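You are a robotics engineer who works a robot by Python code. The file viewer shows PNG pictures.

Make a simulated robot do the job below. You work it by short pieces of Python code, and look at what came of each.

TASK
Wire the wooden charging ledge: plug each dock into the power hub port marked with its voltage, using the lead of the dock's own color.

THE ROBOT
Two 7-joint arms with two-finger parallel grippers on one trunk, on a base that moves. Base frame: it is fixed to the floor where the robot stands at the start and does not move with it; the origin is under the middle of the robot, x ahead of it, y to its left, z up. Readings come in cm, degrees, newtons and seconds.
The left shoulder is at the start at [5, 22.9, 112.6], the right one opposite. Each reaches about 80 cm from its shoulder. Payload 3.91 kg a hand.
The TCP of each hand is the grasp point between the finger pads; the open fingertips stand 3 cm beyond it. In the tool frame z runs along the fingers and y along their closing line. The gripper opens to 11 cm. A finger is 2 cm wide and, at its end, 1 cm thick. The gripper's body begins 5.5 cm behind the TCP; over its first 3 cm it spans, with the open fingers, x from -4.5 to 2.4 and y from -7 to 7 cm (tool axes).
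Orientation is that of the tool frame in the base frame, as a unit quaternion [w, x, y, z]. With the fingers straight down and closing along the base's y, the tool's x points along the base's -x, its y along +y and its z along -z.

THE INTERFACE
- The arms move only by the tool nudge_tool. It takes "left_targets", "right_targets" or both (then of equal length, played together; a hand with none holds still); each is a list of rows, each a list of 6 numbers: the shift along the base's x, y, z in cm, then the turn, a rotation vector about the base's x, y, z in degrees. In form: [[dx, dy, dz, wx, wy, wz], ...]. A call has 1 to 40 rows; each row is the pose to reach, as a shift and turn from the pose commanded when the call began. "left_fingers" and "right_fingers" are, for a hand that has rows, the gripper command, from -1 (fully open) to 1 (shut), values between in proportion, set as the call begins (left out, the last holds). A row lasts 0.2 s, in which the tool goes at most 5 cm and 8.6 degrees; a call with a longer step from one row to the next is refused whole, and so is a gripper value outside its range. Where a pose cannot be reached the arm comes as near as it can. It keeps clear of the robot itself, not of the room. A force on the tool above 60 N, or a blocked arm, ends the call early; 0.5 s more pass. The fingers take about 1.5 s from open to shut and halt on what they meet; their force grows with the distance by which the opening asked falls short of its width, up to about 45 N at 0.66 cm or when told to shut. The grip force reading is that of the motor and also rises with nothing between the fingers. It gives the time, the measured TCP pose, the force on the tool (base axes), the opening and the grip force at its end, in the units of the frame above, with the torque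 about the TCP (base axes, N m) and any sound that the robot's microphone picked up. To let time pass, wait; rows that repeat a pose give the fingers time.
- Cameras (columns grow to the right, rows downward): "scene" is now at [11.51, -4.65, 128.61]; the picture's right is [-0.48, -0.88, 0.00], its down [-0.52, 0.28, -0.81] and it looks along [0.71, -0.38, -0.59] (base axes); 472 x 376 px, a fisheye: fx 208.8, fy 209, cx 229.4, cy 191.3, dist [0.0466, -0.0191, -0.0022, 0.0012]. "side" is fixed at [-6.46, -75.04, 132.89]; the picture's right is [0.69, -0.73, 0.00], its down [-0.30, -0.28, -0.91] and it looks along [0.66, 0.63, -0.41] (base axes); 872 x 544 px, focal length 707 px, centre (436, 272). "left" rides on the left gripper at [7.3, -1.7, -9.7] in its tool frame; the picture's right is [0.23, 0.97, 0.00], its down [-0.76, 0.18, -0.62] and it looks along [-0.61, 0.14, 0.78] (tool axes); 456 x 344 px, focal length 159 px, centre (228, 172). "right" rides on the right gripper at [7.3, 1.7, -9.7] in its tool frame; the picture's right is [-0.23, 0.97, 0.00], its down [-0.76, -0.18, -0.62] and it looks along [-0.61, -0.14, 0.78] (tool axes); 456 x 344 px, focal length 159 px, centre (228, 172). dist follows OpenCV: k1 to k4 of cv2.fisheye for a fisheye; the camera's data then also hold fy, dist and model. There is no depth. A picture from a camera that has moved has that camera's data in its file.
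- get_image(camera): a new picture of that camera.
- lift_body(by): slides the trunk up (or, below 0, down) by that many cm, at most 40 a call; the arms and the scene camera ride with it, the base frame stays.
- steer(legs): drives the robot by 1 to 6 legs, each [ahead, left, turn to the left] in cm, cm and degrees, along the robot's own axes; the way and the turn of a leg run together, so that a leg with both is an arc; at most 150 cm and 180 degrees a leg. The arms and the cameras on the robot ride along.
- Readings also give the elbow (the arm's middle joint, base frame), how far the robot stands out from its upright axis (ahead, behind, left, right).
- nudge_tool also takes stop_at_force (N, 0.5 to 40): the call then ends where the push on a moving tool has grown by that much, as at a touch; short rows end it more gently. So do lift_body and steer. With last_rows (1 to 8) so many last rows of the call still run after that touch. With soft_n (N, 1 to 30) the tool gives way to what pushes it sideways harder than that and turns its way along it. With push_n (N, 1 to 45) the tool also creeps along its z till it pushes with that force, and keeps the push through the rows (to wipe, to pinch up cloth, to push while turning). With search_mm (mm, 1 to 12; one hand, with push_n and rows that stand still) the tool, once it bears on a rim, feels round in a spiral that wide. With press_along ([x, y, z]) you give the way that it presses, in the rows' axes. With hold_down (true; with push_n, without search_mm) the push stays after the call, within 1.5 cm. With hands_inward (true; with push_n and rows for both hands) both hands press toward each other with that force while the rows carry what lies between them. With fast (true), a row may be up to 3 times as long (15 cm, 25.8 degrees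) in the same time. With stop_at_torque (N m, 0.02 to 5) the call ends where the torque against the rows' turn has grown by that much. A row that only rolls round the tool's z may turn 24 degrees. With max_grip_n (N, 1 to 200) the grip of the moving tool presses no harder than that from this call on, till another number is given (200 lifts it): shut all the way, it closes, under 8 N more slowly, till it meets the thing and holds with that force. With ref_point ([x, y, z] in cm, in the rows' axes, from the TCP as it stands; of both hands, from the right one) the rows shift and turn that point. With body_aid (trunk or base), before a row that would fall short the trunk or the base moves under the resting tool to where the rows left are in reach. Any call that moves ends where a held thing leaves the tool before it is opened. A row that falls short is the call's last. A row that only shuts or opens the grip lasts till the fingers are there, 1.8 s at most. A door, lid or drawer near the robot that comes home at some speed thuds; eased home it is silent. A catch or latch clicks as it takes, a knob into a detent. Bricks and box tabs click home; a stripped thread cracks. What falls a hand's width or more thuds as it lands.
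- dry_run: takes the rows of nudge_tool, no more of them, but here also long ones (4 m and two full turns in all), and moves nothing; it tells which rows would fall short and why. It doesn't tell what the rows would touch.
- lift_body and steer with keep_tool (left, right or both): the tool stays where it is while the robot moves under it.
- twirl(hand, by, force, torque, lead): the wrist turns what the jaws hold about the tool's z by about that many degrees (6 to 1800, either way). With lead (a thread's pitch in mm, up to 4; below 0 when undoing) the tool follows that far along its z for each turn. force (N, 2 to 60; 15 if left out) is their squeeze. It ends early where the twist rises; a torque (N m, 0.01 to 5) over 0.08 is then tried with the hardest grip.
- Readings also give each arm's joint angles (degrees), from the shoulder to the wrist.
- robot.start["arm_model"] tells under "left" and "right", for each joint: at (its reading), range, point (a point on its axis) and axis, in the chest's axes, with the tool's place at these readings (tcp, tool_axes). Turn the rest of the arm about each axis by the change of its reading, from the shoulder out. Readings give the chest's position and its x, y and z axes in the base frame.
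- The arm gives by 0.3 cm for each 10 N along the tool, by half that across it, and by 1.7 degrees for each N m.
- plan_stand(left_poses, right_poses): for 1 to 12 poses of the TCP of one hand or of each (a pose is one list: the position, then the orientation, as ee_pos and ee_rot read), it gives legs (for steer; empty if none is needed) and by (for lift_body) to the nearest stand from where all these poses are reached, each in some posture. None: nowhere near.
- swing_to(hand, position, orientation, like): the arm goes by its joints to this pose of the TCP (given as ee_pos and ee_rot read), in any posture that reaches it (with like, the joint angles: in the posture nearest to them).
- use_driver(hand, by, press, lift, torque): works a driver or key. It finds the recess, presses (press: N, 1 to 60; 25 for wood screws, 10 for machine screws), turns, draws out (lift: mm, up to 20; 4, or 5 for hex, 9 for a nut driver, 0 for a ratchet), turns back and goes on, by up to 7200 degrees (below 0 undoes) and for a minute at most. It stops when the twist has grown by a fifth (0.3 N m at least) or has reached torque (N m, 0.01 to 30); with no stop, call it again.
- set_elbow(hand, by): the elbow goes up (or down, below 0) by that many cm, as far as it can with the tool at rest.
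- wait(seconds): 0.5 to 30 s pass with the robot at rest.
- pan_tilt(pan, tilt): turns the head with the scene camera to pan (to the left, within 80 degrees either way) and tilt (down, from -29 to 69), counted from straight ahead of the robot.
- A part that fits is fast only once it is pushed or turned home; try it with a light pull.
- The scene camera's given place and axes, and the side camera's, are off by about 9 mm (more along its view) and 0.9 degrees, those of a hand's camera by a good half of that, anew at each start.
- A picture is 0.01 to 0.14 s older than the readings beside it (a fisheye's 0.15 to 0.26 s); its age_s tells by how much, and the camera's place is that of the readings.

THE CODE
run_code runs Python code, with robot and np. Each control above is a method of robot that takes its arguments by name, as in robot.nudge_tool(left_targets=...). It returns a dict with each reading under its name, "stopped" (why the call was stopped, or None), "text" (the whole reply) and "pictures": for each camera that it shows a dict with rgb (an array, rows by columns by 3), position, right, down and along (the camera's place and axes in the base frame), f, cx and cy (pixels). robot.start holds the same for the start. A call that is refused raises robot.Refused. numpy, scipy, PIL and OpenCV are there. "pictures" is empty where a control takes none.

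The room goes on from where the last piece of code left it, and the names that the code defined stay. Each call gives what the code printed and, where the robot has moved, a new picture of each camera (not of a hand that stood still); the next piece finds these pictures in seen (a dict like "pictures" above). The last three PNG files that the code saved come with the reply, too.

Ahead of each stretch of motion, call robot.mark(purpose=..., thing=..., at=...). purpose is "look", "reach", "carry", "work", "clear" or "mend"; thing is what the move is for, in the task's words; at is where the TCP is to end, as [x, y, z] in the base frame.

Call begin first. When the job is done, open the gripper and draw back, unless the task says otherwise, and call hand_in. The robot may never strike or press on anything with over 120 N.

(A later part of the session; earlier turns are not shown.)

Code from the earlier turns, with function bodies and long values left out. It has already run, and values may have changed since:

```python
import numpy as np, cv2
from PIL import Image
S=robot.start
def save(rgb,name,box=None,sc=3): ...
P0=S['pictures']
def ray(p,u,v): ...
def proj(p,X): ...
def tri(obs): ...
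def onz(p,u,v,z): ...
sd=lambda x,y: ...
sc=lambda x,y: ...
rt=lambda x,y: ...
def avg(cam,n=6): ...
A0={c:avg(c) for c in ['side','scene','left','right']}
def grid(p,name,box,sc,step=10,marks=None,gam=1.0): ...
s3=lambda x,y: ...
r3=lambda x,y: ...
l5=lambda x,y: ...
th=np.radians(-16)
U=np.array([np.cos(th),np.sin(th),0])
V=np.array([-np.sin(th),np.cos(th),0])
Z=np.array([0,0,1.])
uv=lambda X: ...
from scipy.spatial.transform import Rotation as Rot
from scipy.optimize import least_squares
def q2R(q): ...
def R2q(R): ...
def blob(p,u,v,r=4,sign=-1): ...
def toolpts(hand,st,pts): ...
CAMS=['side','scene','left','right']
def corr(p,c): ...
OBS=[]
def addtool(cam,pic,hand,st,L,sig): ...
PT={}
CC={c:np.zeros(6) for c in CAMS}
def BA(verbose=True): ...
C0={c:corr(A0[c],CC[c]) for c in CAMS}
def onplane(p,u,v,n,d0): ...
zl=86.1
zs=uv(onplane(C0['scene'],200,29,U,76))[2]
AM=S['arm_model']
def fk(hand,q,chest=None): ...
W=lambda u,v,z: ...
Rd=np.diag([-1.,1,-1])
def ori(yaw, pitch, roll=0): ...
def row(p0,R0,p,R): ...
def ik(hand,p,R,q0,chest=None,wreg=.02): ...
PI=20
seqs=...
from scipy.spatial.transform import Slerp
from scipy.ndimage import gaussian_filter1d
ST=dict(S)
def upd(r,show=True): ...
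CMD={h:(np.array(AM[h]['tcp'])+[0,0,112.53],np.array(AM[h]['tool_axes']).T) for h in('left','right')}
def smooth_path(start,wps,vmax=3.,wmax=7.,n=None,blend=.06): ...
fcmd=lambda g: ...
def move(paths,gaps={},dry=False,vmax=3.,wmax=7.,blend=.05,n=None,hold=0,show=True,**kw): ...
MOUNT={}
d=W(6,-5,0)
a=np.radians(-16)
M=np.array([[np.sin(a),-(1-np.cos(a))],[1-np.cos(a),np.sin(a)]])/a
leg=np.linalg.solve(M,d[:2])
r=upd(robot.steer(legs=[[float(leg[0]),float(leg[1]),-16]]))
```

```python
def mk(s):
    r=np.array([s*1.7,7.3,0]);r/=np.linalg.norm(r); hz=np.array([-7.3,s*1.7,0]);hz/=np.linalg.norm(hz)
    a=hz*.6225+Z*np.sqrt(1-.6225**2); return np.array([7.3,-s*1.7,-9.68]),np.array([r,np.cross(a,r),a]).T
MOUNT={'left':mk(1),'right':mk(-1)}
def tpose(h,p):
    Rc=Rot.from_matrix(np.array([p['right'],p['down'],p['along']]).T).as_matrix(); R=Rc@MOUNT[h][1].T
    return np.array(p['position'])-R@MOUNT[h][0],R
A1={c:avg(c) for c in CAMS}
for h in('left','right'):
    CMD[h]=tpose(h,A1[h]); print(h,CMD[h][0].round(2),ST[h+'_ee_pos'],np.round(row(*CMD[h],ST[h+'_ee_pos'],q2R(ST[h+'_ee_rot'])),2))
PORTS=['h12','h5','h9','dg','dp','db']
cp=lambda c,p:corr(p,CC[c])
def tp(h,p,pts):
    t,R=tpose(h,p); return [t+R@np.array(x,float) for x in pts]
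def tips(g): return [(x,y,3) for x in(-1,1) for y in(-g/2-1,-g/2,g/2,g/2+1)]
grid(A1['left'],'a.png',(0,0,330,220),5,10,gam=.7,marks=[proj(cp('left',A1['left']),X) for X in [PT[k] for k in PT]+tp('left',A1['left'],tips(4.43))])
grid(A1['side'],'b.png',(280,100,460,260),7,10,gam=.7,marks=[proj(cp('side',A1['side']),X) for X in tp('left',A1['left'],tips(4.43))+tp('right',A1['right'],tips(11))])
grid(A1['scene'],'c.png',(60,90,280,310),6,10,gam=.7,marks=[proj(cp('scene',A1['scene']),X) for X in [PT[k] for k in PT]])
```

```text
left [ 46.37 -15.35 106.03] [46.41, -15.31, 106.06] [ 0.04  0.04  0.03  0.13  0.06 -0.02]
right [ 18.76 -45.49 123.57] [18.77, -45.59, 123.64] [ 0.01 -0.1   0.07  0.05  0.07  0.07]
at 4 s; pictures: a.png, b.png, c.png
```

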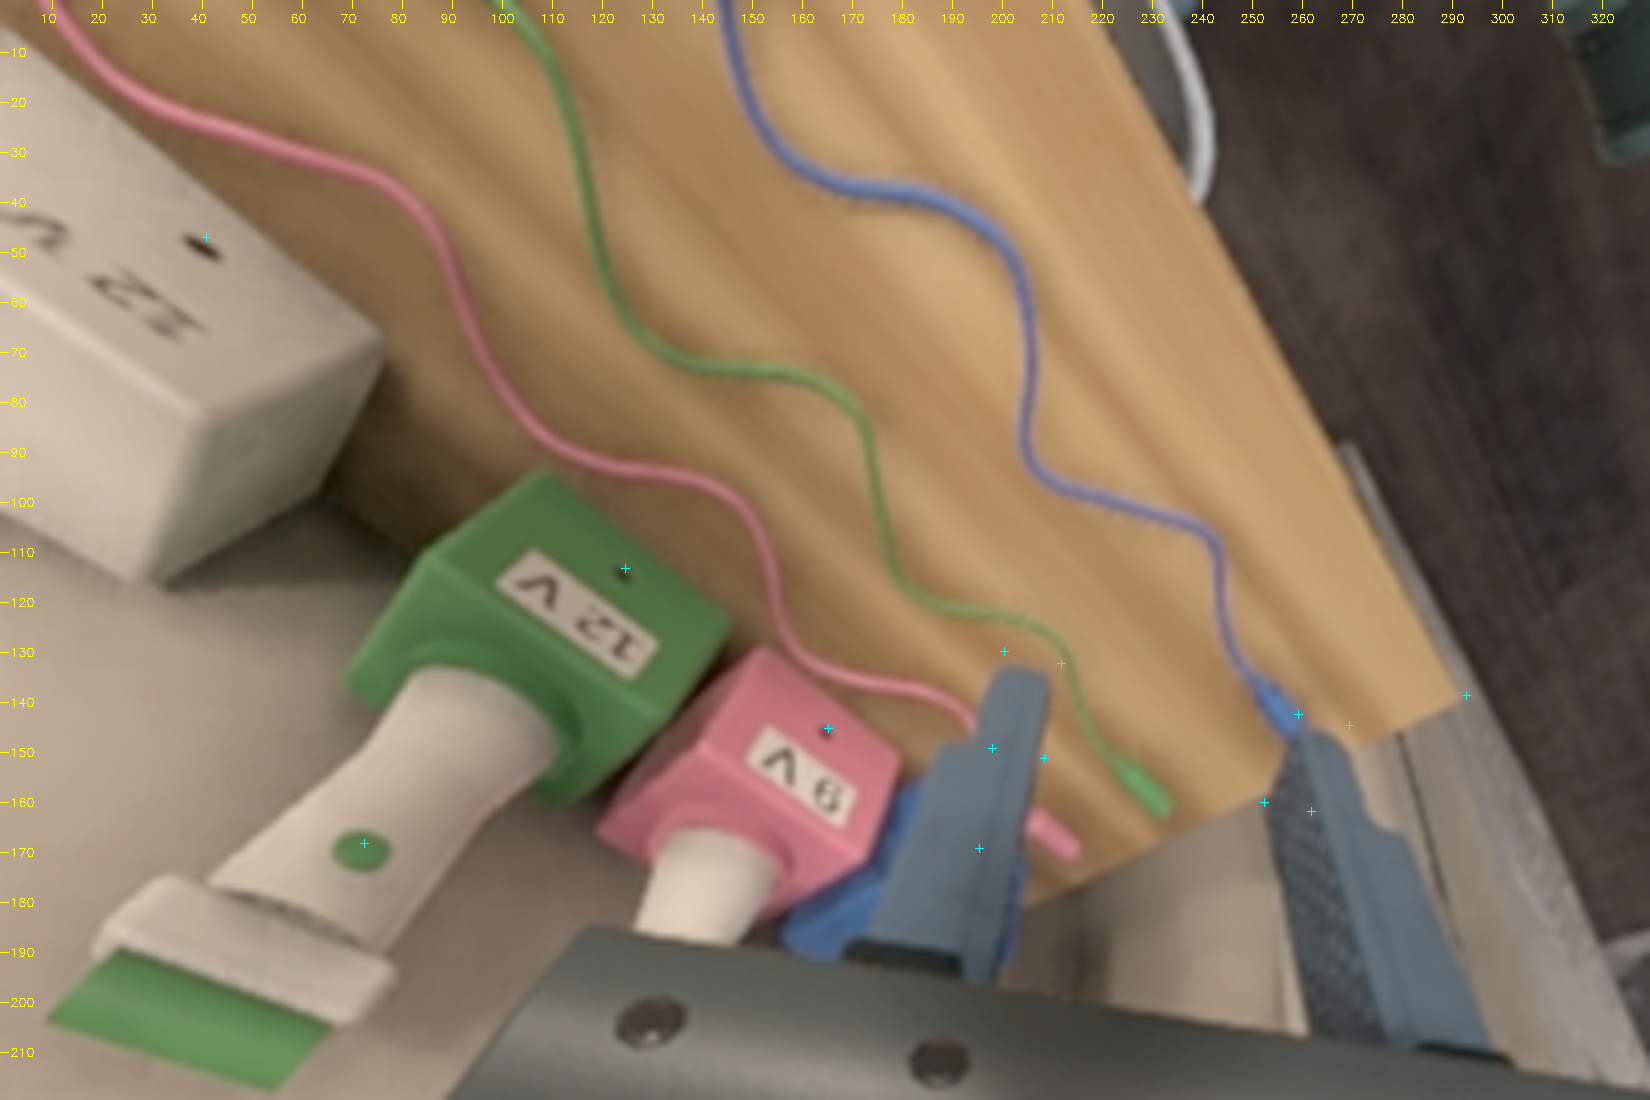

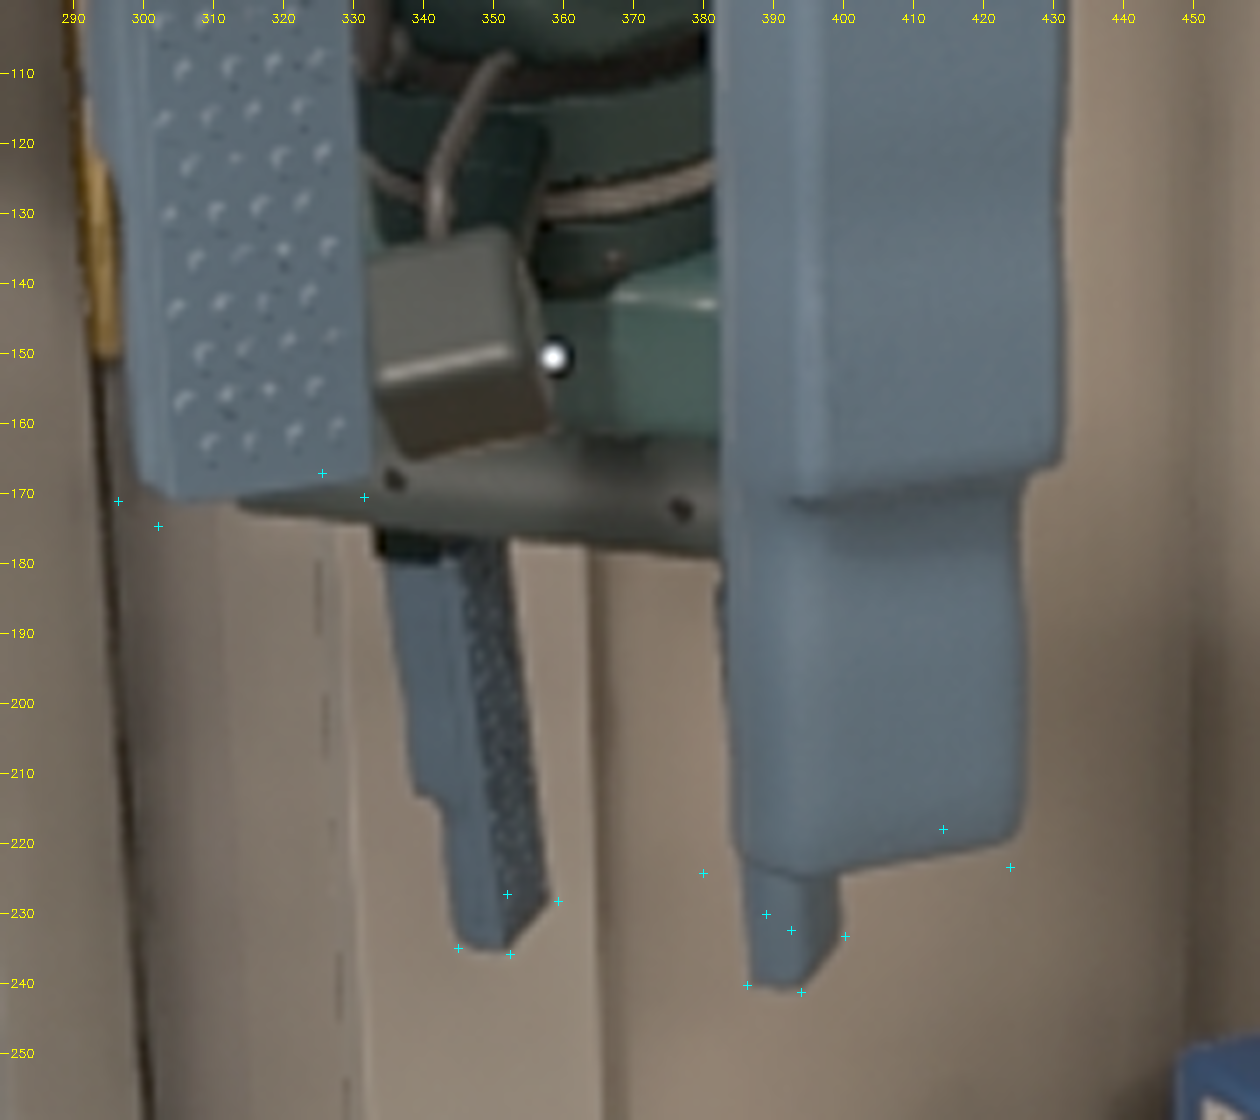

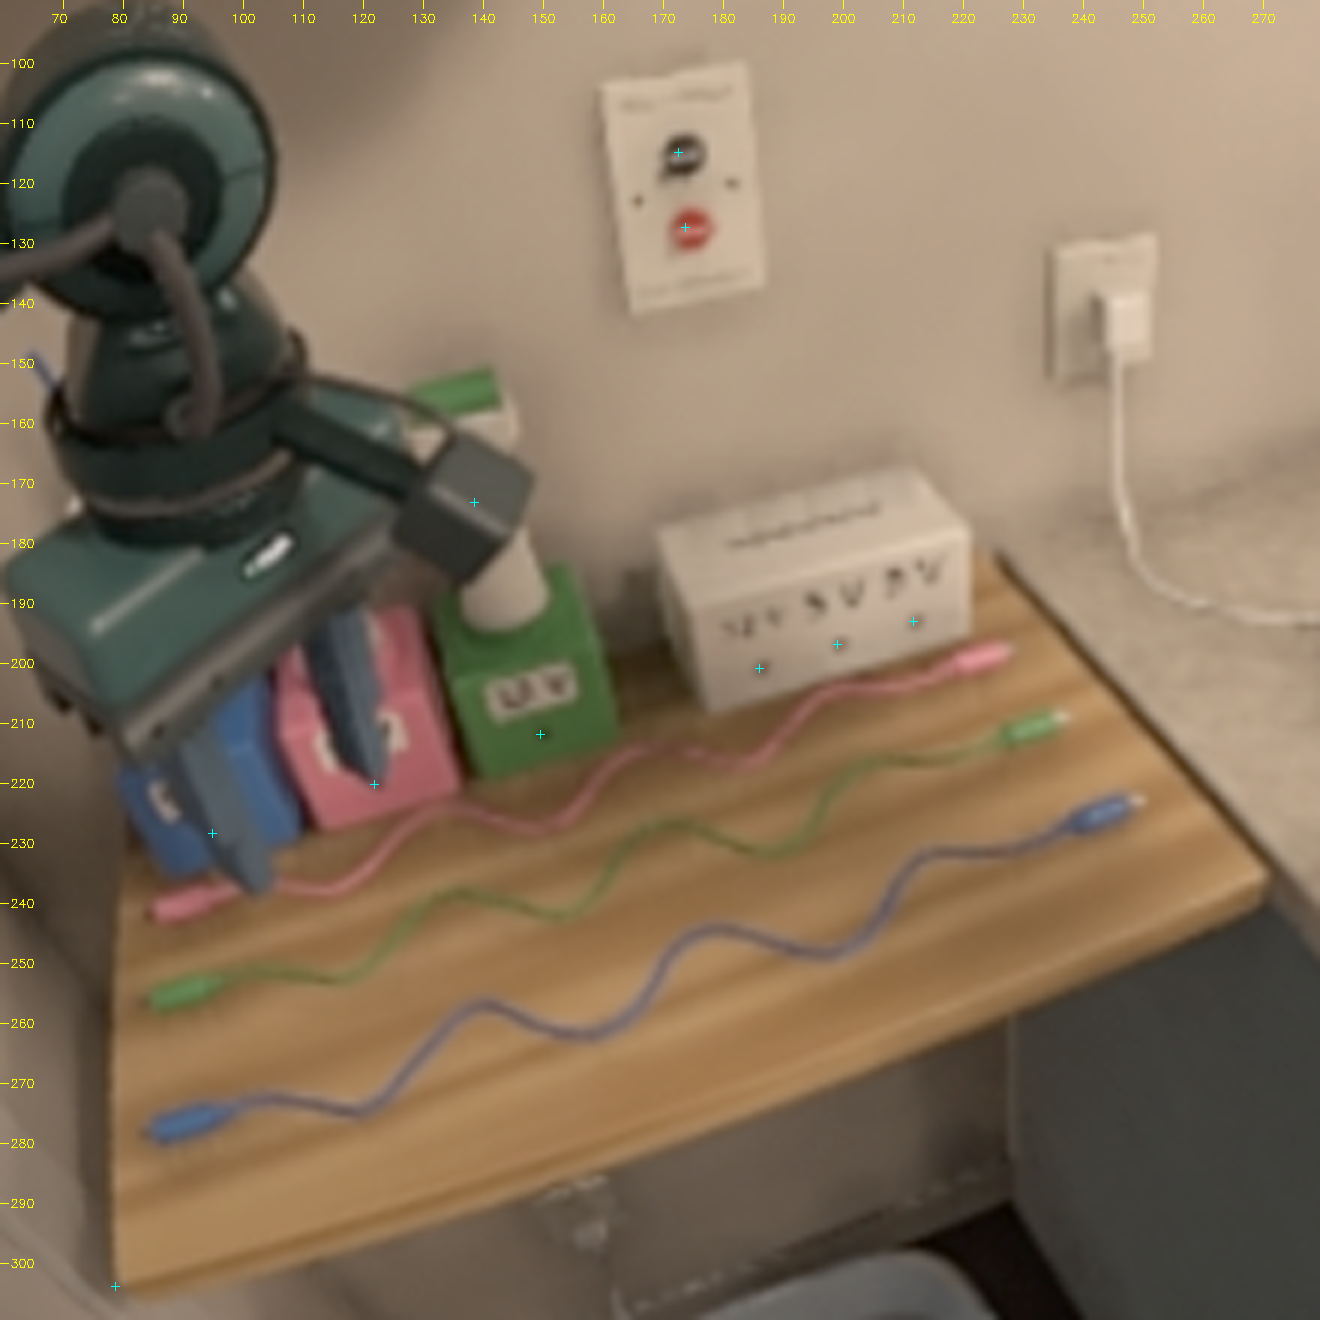

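```python
def addblobs(c,p,names,r=None,sig=.2):
    for k in names:
        w=proj(cp(c,p),PT[k]); rr=r or int(np.clip(round(.5*p['f']/((PT[k]-p['position'])@p['along']))+1,2,9))
        b=blob(p,*w,rr); b=blob(p,*b,rr); print(c,k,b.round(2),(b-w).round(2)); OBS.append((c,p,k,b,sig))
def addt(cam,pic,h,hp,L,sig):
    for t,w in L: OBS.append((cam,pic,tp(h,hp,[t])[0],np.array(w,float),sig))
addblobs('left',A1['left'],['h12','dg','dp'])
addblobs('scene',A1['scene'],['h12','h5','h9','dg'],2)
addblobs('right',A1['right'],['h12','h5','h9'],2,.25)
OBS.append(('left',A1['left'],'gbtn',np.array([71.7,169.7]),.8))
OBS.append(('left',A1['left'],'cFL',np.array([292.3,139.8]),.8))
OBS.append(('scene',A1['scene'],'test',np.array([173.6,115.2]),.4));OBS.append(('scene',A1['scene'],'reset',np.array([174.9,127.8]),.4))
g=2.215
addt('left',A1['left'],'left',A1['left'],[((1,-g,3),(210,134)),((1,-g-1,3),(199.3,131.8)),((1,g,3),(258,144.5)),((1,g+1,3),(268.3,147)),((-1,g,3),(251.5,162.5))],.8)
addt('left',A0['left'],'left',A0['left'],[((1,-5.5,3),l5(862,632)[1:]),((1,-6.5,3),l5(808,620)[1:])],1)
addt('side',A1['side'],'left',A1['left'],[((1,g+1,3),(344.3,234.8)),((1,g,3),(351.5,235.7)),((-1,g,3),(358.3,228.3)),((1,-g,3),(386.5,240.2)),((1,-g-1,3),(393.8,241))],.8)
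addt('side',A1['side'],'right',A1['right'],[((1,6.5,3),(299.5,168.5)),((1,5.5,3),(304.5,171.5)),((-1,5.5,3),(333,167.3)),((1,-5.5,3),(384.5,222)),((-1,-6.5,3),(426,219.5))],2)
s=BA()
robot.mark(purpose='reach',thing='pink lead, left plug',at=list(W(64,9.8,89)))
tgt={'left':[(W(61,9.3,93.5),ori(90,PI,-6))]}
move(tgt,dry=True)
r=move(tgt)
```

```text
left h12 [ -0.05 -35.09] [-40.93 -82.14]
left dg [123.92 114.53] [-0.65  1.4 ]
left dp [164.56 146.22] [-0.68  0.93]
scene h12 [186.6  200.87] [0.55 0.02]
scene h5 [199.54 196.94] [0.38 0.04]
scene h9 [212.3  193.16] [0.5  0.01]
scene dg [150.17 211.85] [0.5  0.01]
right h12 [291.83 181.23] [-0.18 -0.11]
right h5 [279.51 183.23] [-0.36 -0.09]
right h9 [267.75 185.13] [-0.25 -0.08]
chi2 30796.275112865027 151
side [-0.57 -0.33  6.48  0.53 -0.12  2.19] [0.06 0.06 0.13 0.05 0.05 0.08]
scene [-3.03 -0.8  -1.05 -0.41  7.64 -0.38] [0.19 0.14 0.08 0.14 0.18 0.08]
left [ 0.85  0.99  3.61  8.17 -9.34  0.91] [0.03 0.03 0.05 0.08 0.05 0.06]
right [ 0.56  1.16 -1.03  4.11 -2.04  1.71] [0.06 0.06 0.07 0.08 0.08 0.09]
cFL [45.31 10.02 88.59] [0.09 0.11 0.14]
db [61.38  1.8  92.4 ] [0.06 0.04 0.06]
dg [ 61.7  -13.14  92.2 ] [0.06 0.03 0.07]
dp [61.75 -5.7  92.46] [0.06 0.03 0.07]
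gbtn [ 64.8  -12.1  102.12] [0.08 0.05 0.06]
h12 [ 58.77 -25.48  93.67] [0.05 0.04 0.07]
h5 [ 59.68 -28.7   93.4 ] [0.06 0.05 0.07]
h9 [ 59.18 -32.74  93.78] [0.06 0.05 0.08]
reset [ 67.56 -25.34 111.02] [0.12 0.07 0.08]
spa [ 34.09 -17.6   45.67] [0.13 0.19 0.64]
test [ 67.9  -25.22 114.25] [0.12 0.07 0.07]
10 every row is in reach
stopped: None t 6.1
left uv [61.14  9.21 93.44] F [ 0.5  0.  -0.6] gap 4.43 0.1 q [105.4, 15.8, -117.4, 75.7, -85.6, 85.3, -32.5] elbow [ 40.  25. 120.]
right uv [ 30.62 -38.66 123.65] F [ 0.6 -0.2 -0.4] gap 11.0 0.1 q [15.7, 122.7, 27.6, 111.8, -39.8, 112.3, -144.0] elbow [  8. -54. 130.]
left joints allow a turn about the tool's z of : [140.0, -210.0]
at 6 s; pictures: scene, left, side
```

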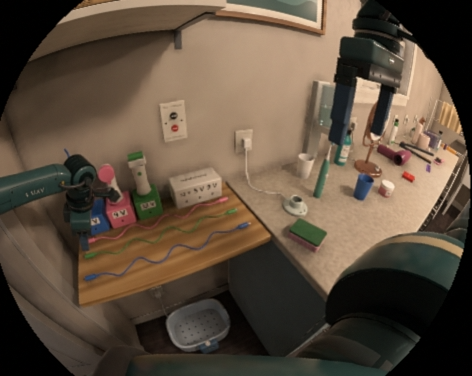

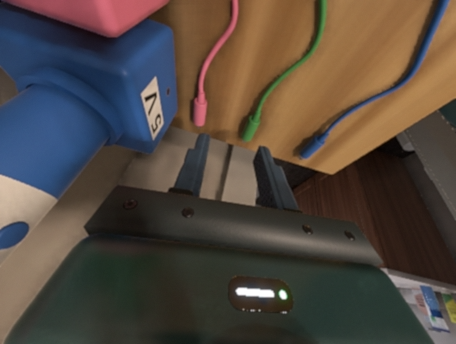

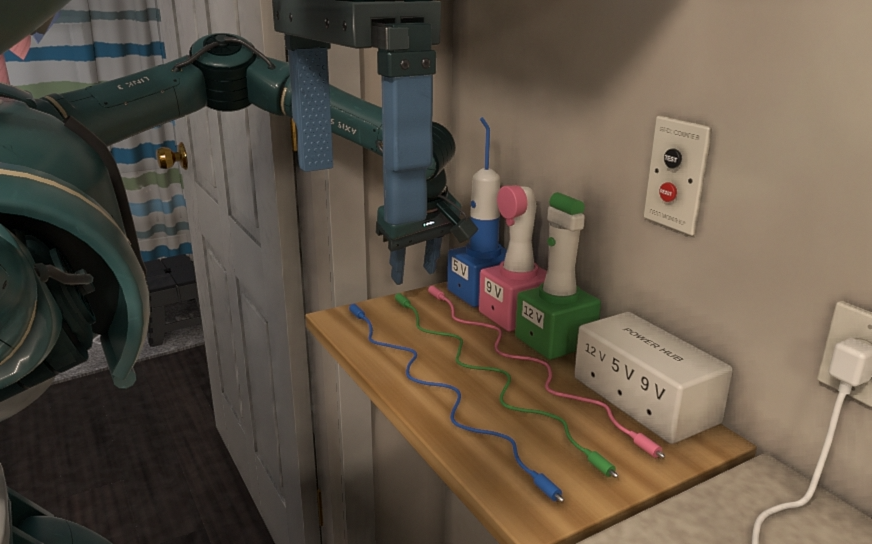

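```python
for i,o in enumerate(OBS):
    if o[1] is A1['left'] and isinstance(o[2],str) and o[2]=='h12': OBS[i]=('left',A1['left'],'h12',blob(A1['left'],40,48.8,6),.3); print(OBS[i][3])
CC={c:np.zeros(6) for c in CAMS}; PT={}
s=BA(False)
A2={c:avg(c) for c in ['left','side']}
t,R=tpose('left',A2['left']); print(uv(t).round(2),np.round(row(*CMD['left'],t,R),2))
def addblobs(c,p,names,r=None,sig=.2):
    for k in names:
        w=proj(cp(c,p),PT[k]); rr=r or int(np.clip(round(.5*p['f']/((PT[k]-p['position'])@p['along']))+1,2,9))
        b=blob(p,*w,rr); ok=np.linalg.norm(b-w)<4; print(c,k,b.round(2),(b-w).round(2),ok)
        if ok: OBS.append((c,p,k,b,sig))
addblobs('left',A2['left'],['db'],4,.3)
s=BA()
grid(A2['left'],'a.png',(140,60,340,190),8,10,gam=.7,marks=[proj(cp('left',A2['left']),X) for X in [PT[k] for k in PT]+tp('left',A2['left'],tips(4.43))])
grid(A2['side'],'b.png',(340,180,520,330),8,10,gam=.7,marks=[proj(cp('side',A2['side']),X) for X in tp('left',A2['left'],tips(4.43))])
```

```text
[39.93635491 49.14486364]
[61.08  9.27 93.52] [ 0.07 -0.05  0.02 -0.15 -0.08  0.11]
left db [167.7   91.12] [0.55 0.31] True
chi2 90.04095410379118 153
side [ 0.4   0.91 -0.71  1.08  0.42 -0.19] [0.07 0.07 0.14 0.05 0.05 0.08]
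scene [ 0.32 -0.54 -1.12 -0.02 -0.05 -0.51] [0.19 0.13 0.08 0.13 0.17 0.08]
left [-0.3  -0.07 -0.55 -0.84 -0.19 -0.2 ] [0.04 0.04 0.07 0.08 0.09 0.07]
right [0.2  0.05 0.2  0.11 0.42 0.1 ] [0.05 0.05 0.07 0.08 0.07 0.09]
cFL [45.84 15.06 85.85] [0.13 0.15 0.17]
db [68.21  8.08 88.35] [0.06 0.06 0.08]
dg [68.12 -9.9  88.29] [0.07 0.04 0.08]
dp [68.18 -0.9  88.32] [0.08 0.05 0.08]
gbtn [ 70.38  -9.91 100.9 ] [0.1  0.06 0.08]
h12 [ 68.06 -21.89  88.24] [0.08 0.05 0.09]
h5 [ 68.05 -26.39  88.22] [0.09 0.05 0.1 ]
h9 [ 68.02 -30.88  88.19] [0.09 0.05 0.1 ]
reset [ 75.49 -22.97 110.01] [0.16 0.08 0.1 ]
spa [ 44.28 -12.78  15.36] [0.24 0.24 1.27]
test [ 75.5  -23.   113.88] [0.15 0.08 0.09]
at 6 s; pictures: a.png, b.png
```

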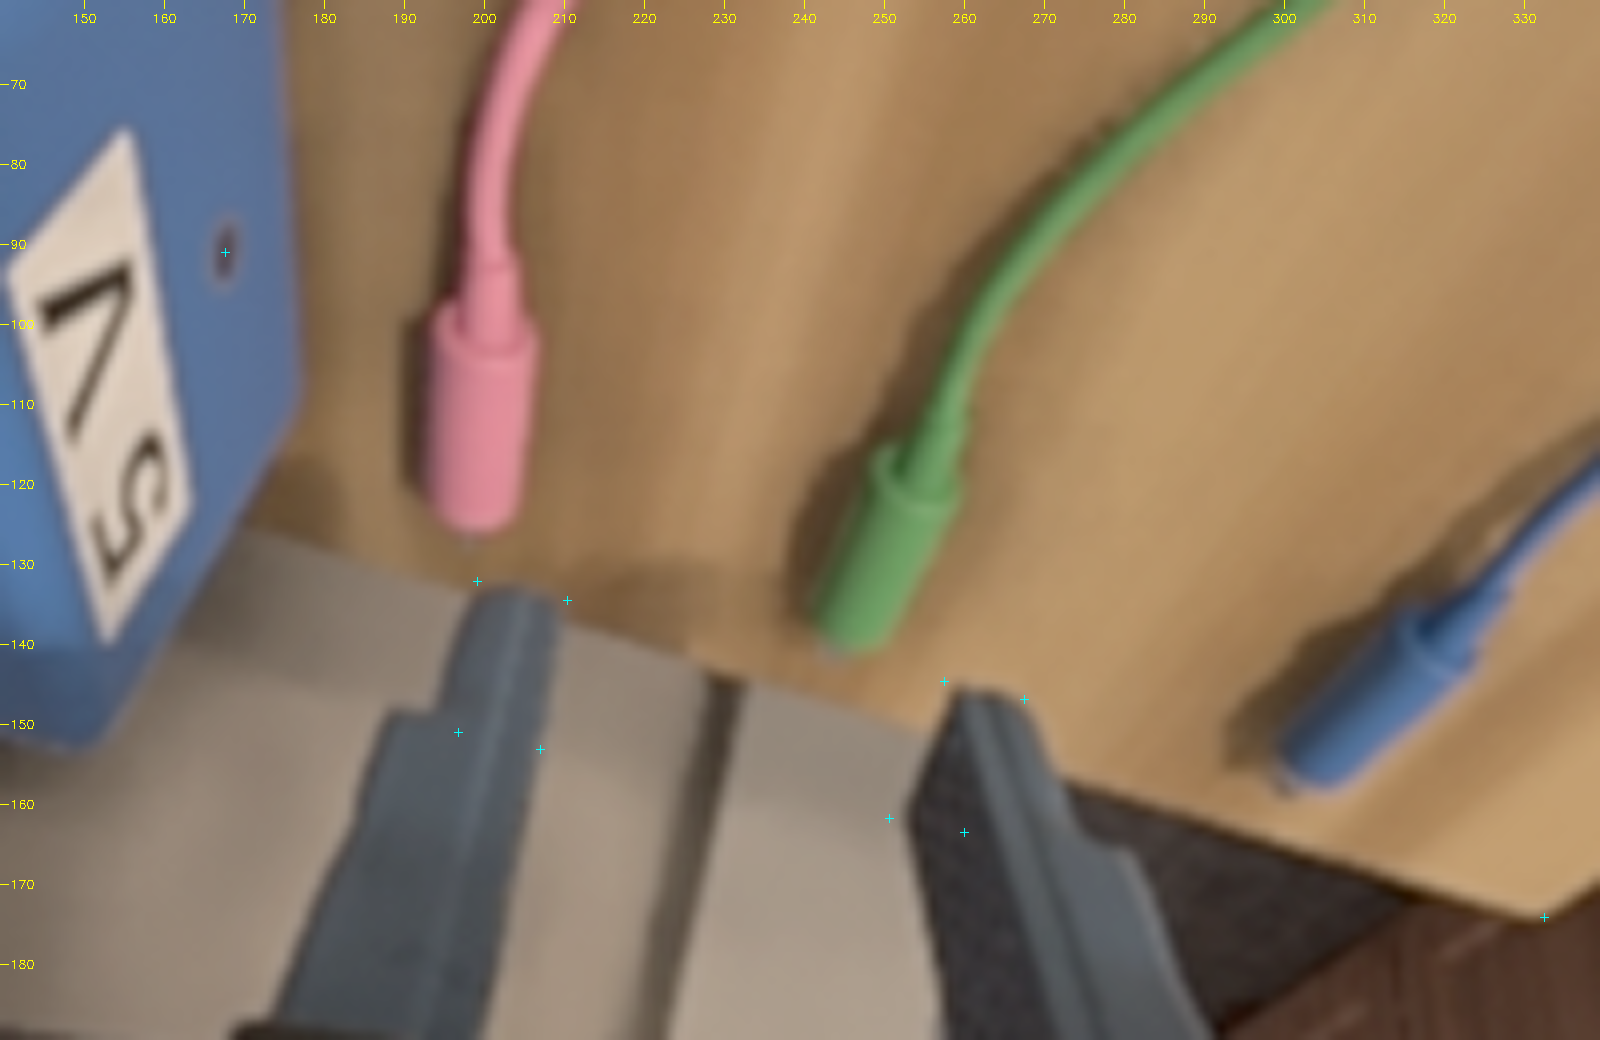

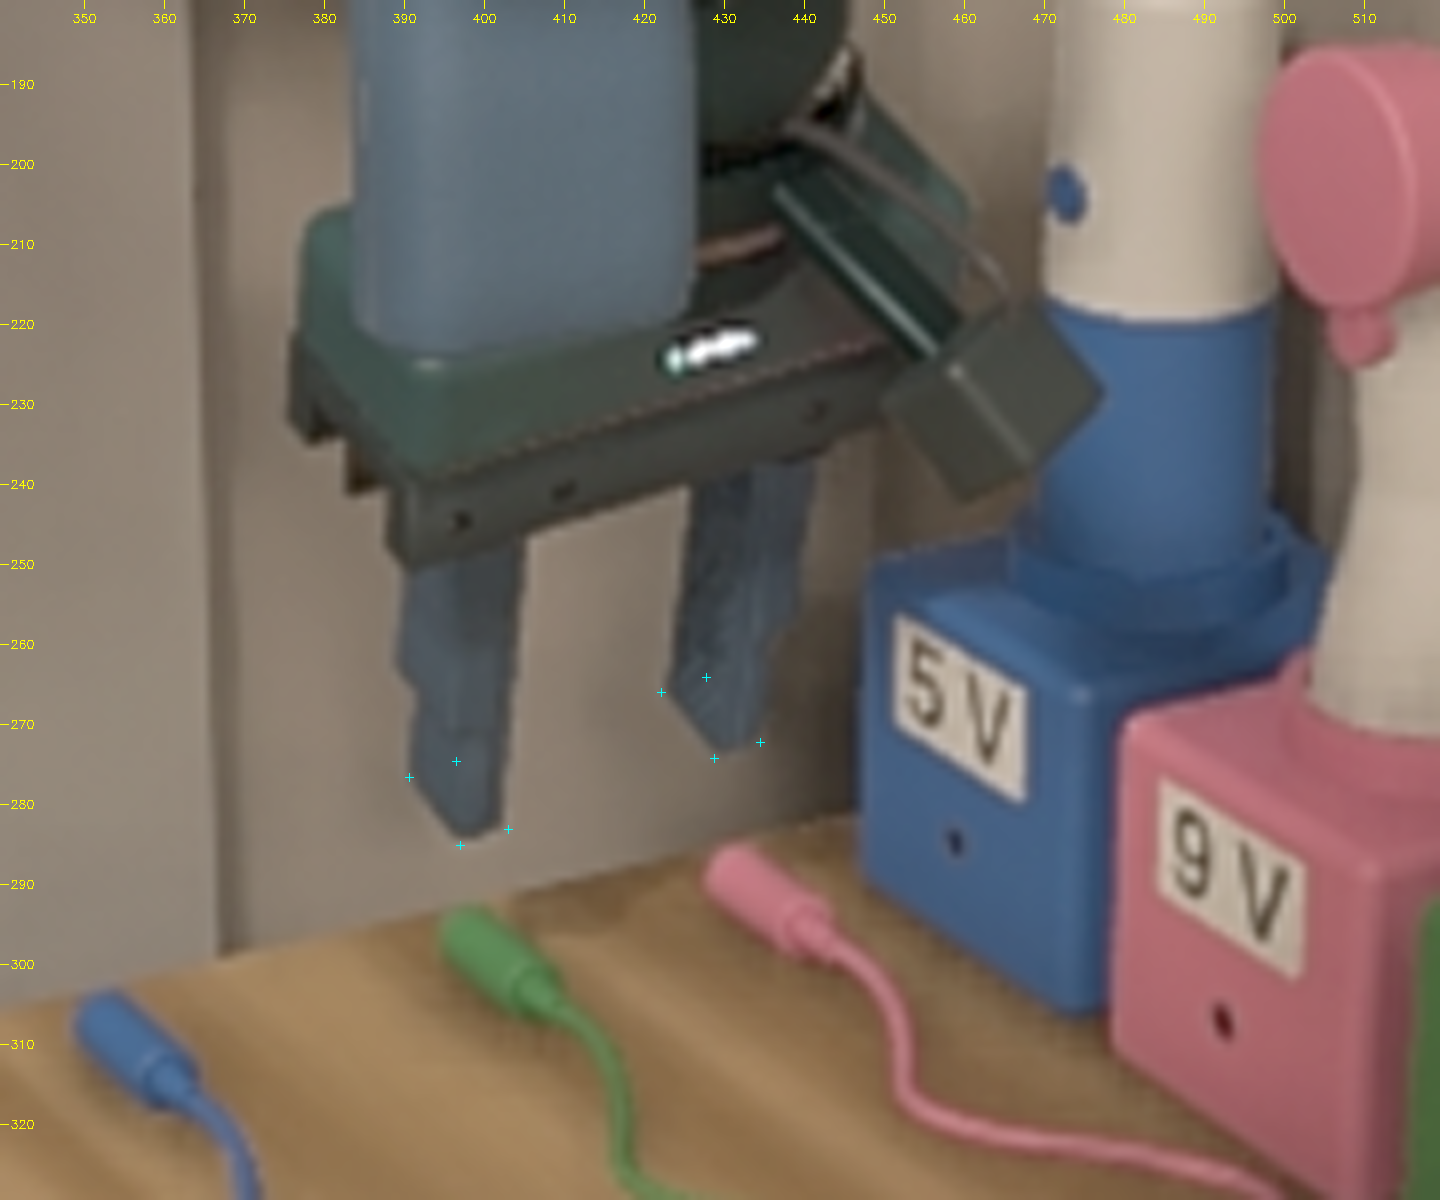

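```python
for n,a,b in [('pLr',(200.3,100.7),(439.5,294.7)),('pLf',(198.6,122.5),(431.7,289.3)),('gLr',(254.3,118.8),(405.8,302.8)),('gLf',(245.8,138.2),(398.5,297)),('bLr',(319,140),(359.8,313.7)),('bLf',(304,155.3),(353.1,307.6)),
  ('lb1',(155.5,75),(467.6,279.7)),('lb2',(140,93.5),(467.7,265.5)),('lb3',(153,140.2),(451.3,256)),('lb4',(163.8,122),(451.1,269.8))]:
    OBS.append(('left',A2['left'],n,np.array(a),.6)); OBS.append(('side',A2['side'],n,np.array(b),.4))
OBS.append(('left',A2['left'],'cFL',np.array([332.5,175.3]),.8))
addt('side',A2['side'],'left',A2['left'],[((1,g+.5,3),(399.8,283.8)),((1,-g-.5,3),(431.7,273.2))],.5)
s=BA()
def plug_outline(p,front,ax,Lb=2.7,rb=.625,Lp=1.,rp=.19):
    ax=ax/np.linalg.norm(ax); e1=np.cross(ax,Z);e1/=np.linalg.norm(e1);e2=np.cross(ax,e1)
    ring=lambda s,r:np.array([proj(p,front+ax*s+r*(np.cos(a)*e1+np.sin(a)*e2)) for a in np.linspace(0,2*np.pi,32)])
    hull=lambda a,b:cv2.convexHull(np.vstack([a,b]).astype(np.float32))[:,0]
    return [hull(ring(0,rb),ring(-Lb,rb)),ring(-Lb,rb),hull(ring(0,rp),ring(Lp,rp*.8))]
def drawpolys(name,box,sc,polys,col=(0,255,255)):
    im=np.array(Image.open(name))
    for P in polys: cv2.polylines(im,[np.round((np.array(P)-box[:2]+.5)*sc).astype(np.int32)],True,col,1)
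    Image.fromarray(im).save(name)
for c,nm,box in [('left','a.png',(170,80,340,170)),('side','b.png',(340,260,480,330))]:
    grid(A2[c],nm,box,9,10,gam=.7)
    for k in ['pL','gL','bL']:
        m=(PT[k+'f']+PT[k+'r'])/2
        drawpolys(nm,box,9,plug_outline(cp(c,A2[c]),m+1.35*V,V))
pc=cp('left',A2['left'])
grid(A2['left'],'c.png',(0,0,260,280),4,20,gam=.7)
drawpolys('c.png',(0,0),4,[[proj(pc,W(72.4+r*np.cos(a),8.08+r*np.sin(a),z)) for a in np.linspace(0,6.283,40)] for r,z in [(2.15,94.3),(2.15,99.3)]]+[[proj(pc,W(68.2,8.08+a,z)) for a,z in [(-4,86),(4,86),(4,93.1),(-4,93.1)]]])
```

```text
chi2 121.28846447735468 169
side [ 0.4   0.9  -0.73  1.07  0.42 -0.18] [0.07 0.07 0.14 0.05 0.05 0.08]
scene [ 0.32 -0.55 -1.12 -0.04 -0.05 -0.51] [0.19 0.13 0.08 0.12 0.16 0.08]
left [-0.31 -0.06 -0.56 -0.83 -0.16 -0.2 ] [0.04 0.04 0.06 0.08 0.08 0.07]
right [0.2  0.06 0.2  0.12 0.42 0.11] [0.05 0.05 0.07 0.08 0.07 0.09]
bLf [52.3  12.23 86.64] [0.06 0.1  0.08]
bLr [52.24  9.62 86.65] [0.06 0.08 0.08]
cFL [45.82 15.06 85.91] [0.07 0.1  0.11]
db [68.22  8.09 88.33] [0.06 0.05 0.06]
dg [68.13 -9.9  88.27] [0.07 0.04 0.07]
dp [68.19 -0.9  88.3 ] [0.07 0.05 0.07]
gLf [59.9  12.31 86.6 ] [0.08 0.12 0.1 ]
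gLr [59.8   9.51 86.65] [0.07 0.1  0.1 ]
gbtn [ 70.4   -9.91 100.89] [0.09 0.05 0.07]
h12 [ 68.07 -21.89  88.23] [0.07 0.04 0.08]
h5 [ 68.05 -26.39  88.2 ] [0.08 0.05 0.08]
h9 [ 68.03 -30.89  88.17] [0.09 0.05 0.09]
lb1 [68.19  5.81 90.05] [0.11 0.09 0.12]
lb2 [68.15  5.78 92.37] [0.15 0.11 0.14]
lb3 [68.12 10.18 92.37] [0.24 0.25 0.19]
lb4 [68.08 10.08 90.12] [0.18 0.18 0.16]
pLf [65.74 12.21 86.57] [0.13 0.15 0.14]
pLr [65.6   9.28 86.76] [0.1  0.11 0.13]
reset [ 75.51 -22.98 110.  ] [0.15 0.08 0.09]
spa [ 44.26 -12.77  15.31] [0.24 0.24 1.26]
test [ 75.52 -23.01 113.86] [0.15 0.08 0.08]
at 6 s; pictures: a.png, b.png, c.png
```

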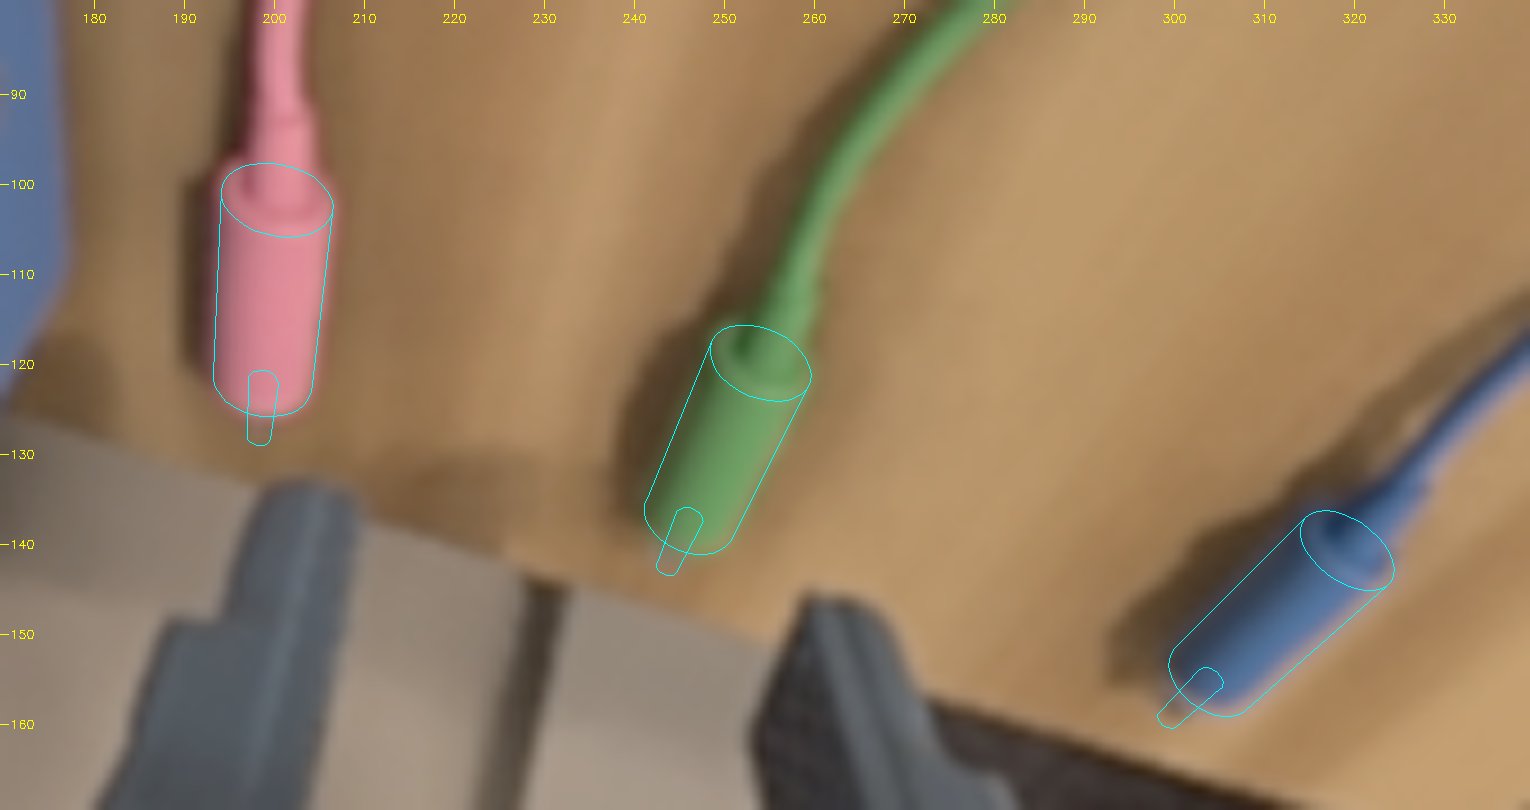

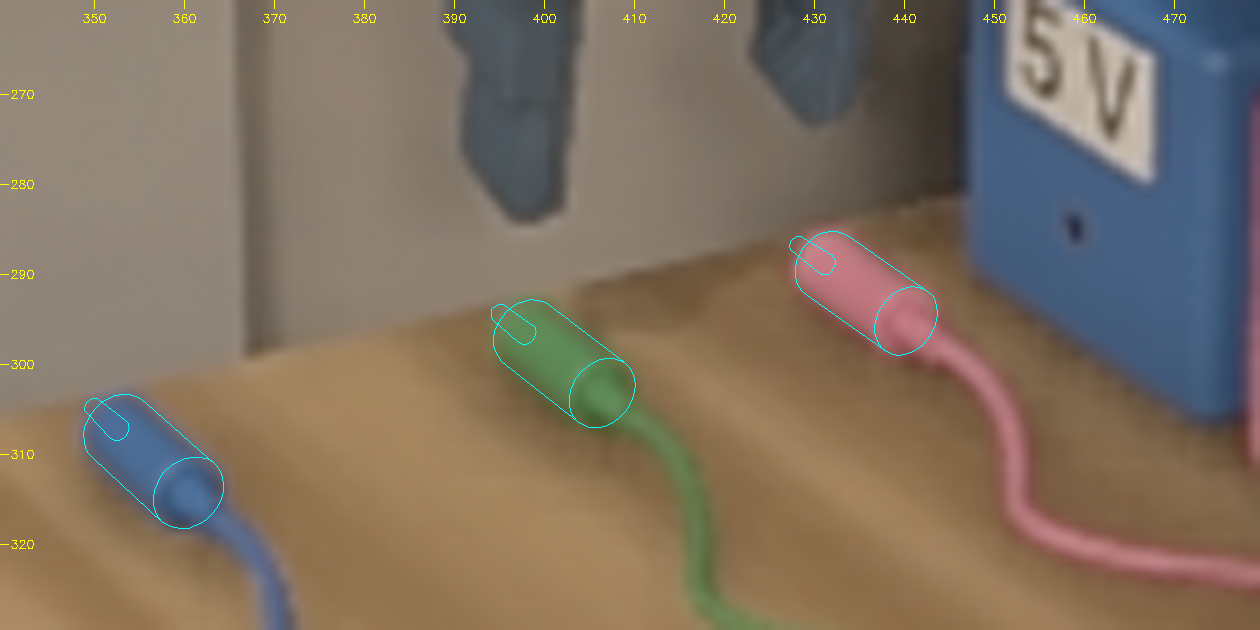

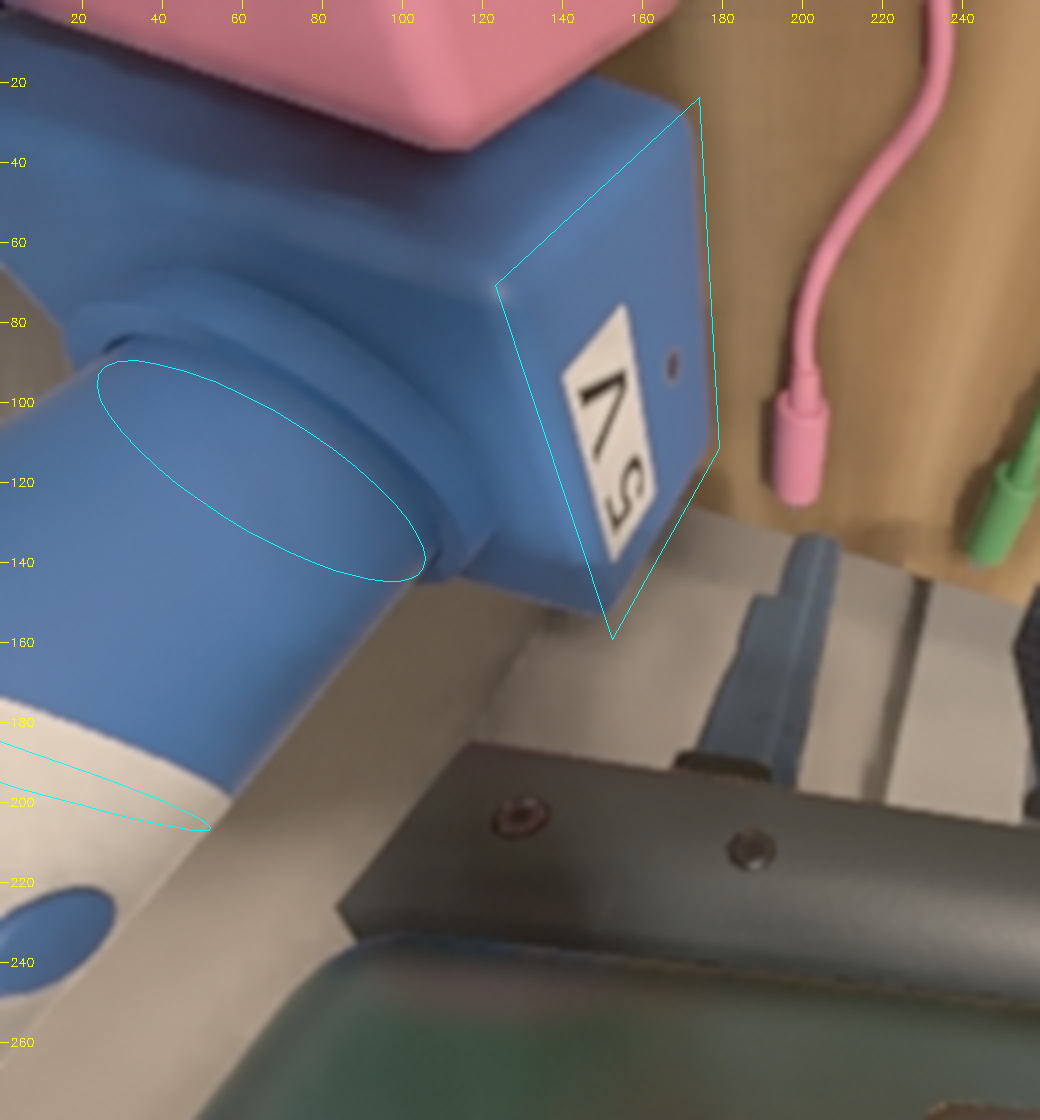

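```python
KT=np.array([1,0,3.])
def kp(u,v,z,yaw,roll=0,pitch=None):
    R=ori(yaw,PI if pitch is None else pitch,roll); return (W(u,v,z)-R@KT,R)
def sync(h,cams=('side',),n=5):
    A={c:avg(c,n) for c in (h,)+tuple(cams)}
    t,R=tpose(h,A[h]); print(h,'K',uv(t+R@KT).round(2),'cmdK',uv(CMD[h][0]+CMD[h][1]@KT).round(2),'rot err',np.round(row(*CMD[h],t,R)[3:],2))
    CMD[h]=(t,R); return A
CMD['left']=tpose('left',A2['left'])
t,R=CMD['left']; X,_=tri([(cp('left',A2['left']),381.5,266),(cp('side',A2['side']),392.5,239.5)]); print('body corner',(R.T@(X-t)).round(2))
o,d=ray(cp('left',A2['left']),116,185); o=R.T@(o-t); d=R.T@d; print('body low corner',[(o+d*(x-o[0])/d[0]).round(2) for x in(2,2.2,2.4)])
r=move({'left':[kp(64.25,9.75,87.7,90,-4)]},vmax=1.2,stop_at_force=4)
A3=sync('left')
grid(A3['left'],'a.png',(0,60,330,290),5,10,gam=.7,marks=[proj(cp('left',A3['left']),X) for X in [PT[k] for k in PT]+tp('left',A3['left'],tips(4.43))])
grid(A3['side'],'b.png',(370,200,530,330),8,10,gam=.7)
```

```text
body corner [ 2.33  5.32 -7.59]
body low corner [array([ 2.  , -5.64, -5.27]), array([ 2.2 , -5.51, -5.44]), array([ 2.4 , -5.39, -5.62])]
stopped: None t 8.2
left uv [64.13  9.53 90.77] F [-0.  -0.3 -0.3] gap 4.43 0.0 q [100.0, 11.8, -117.7, 63.1, -85.4, 84.4, -40.6] elbow [ 41.  22. 117.]
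right uv [ 30.62 -38.66 123.65] F [ 0.2 -0.3 -0.6] gap 11.0 0.0 q [15.7, 122.7, 27.6, 111.8, -39.8, 112.3, -144.0] elbow [  8. -54. 130.]
left joints allow a turn about the tool's z of : [130.0, -210.0]
left K [64.21  9.77 87.51] cmdK [64.25  9.75 87.7 ] rot err [-0.01  0.21 -0.21]
at 8 s; pictures: scene, left, side, a.png, b.png
```

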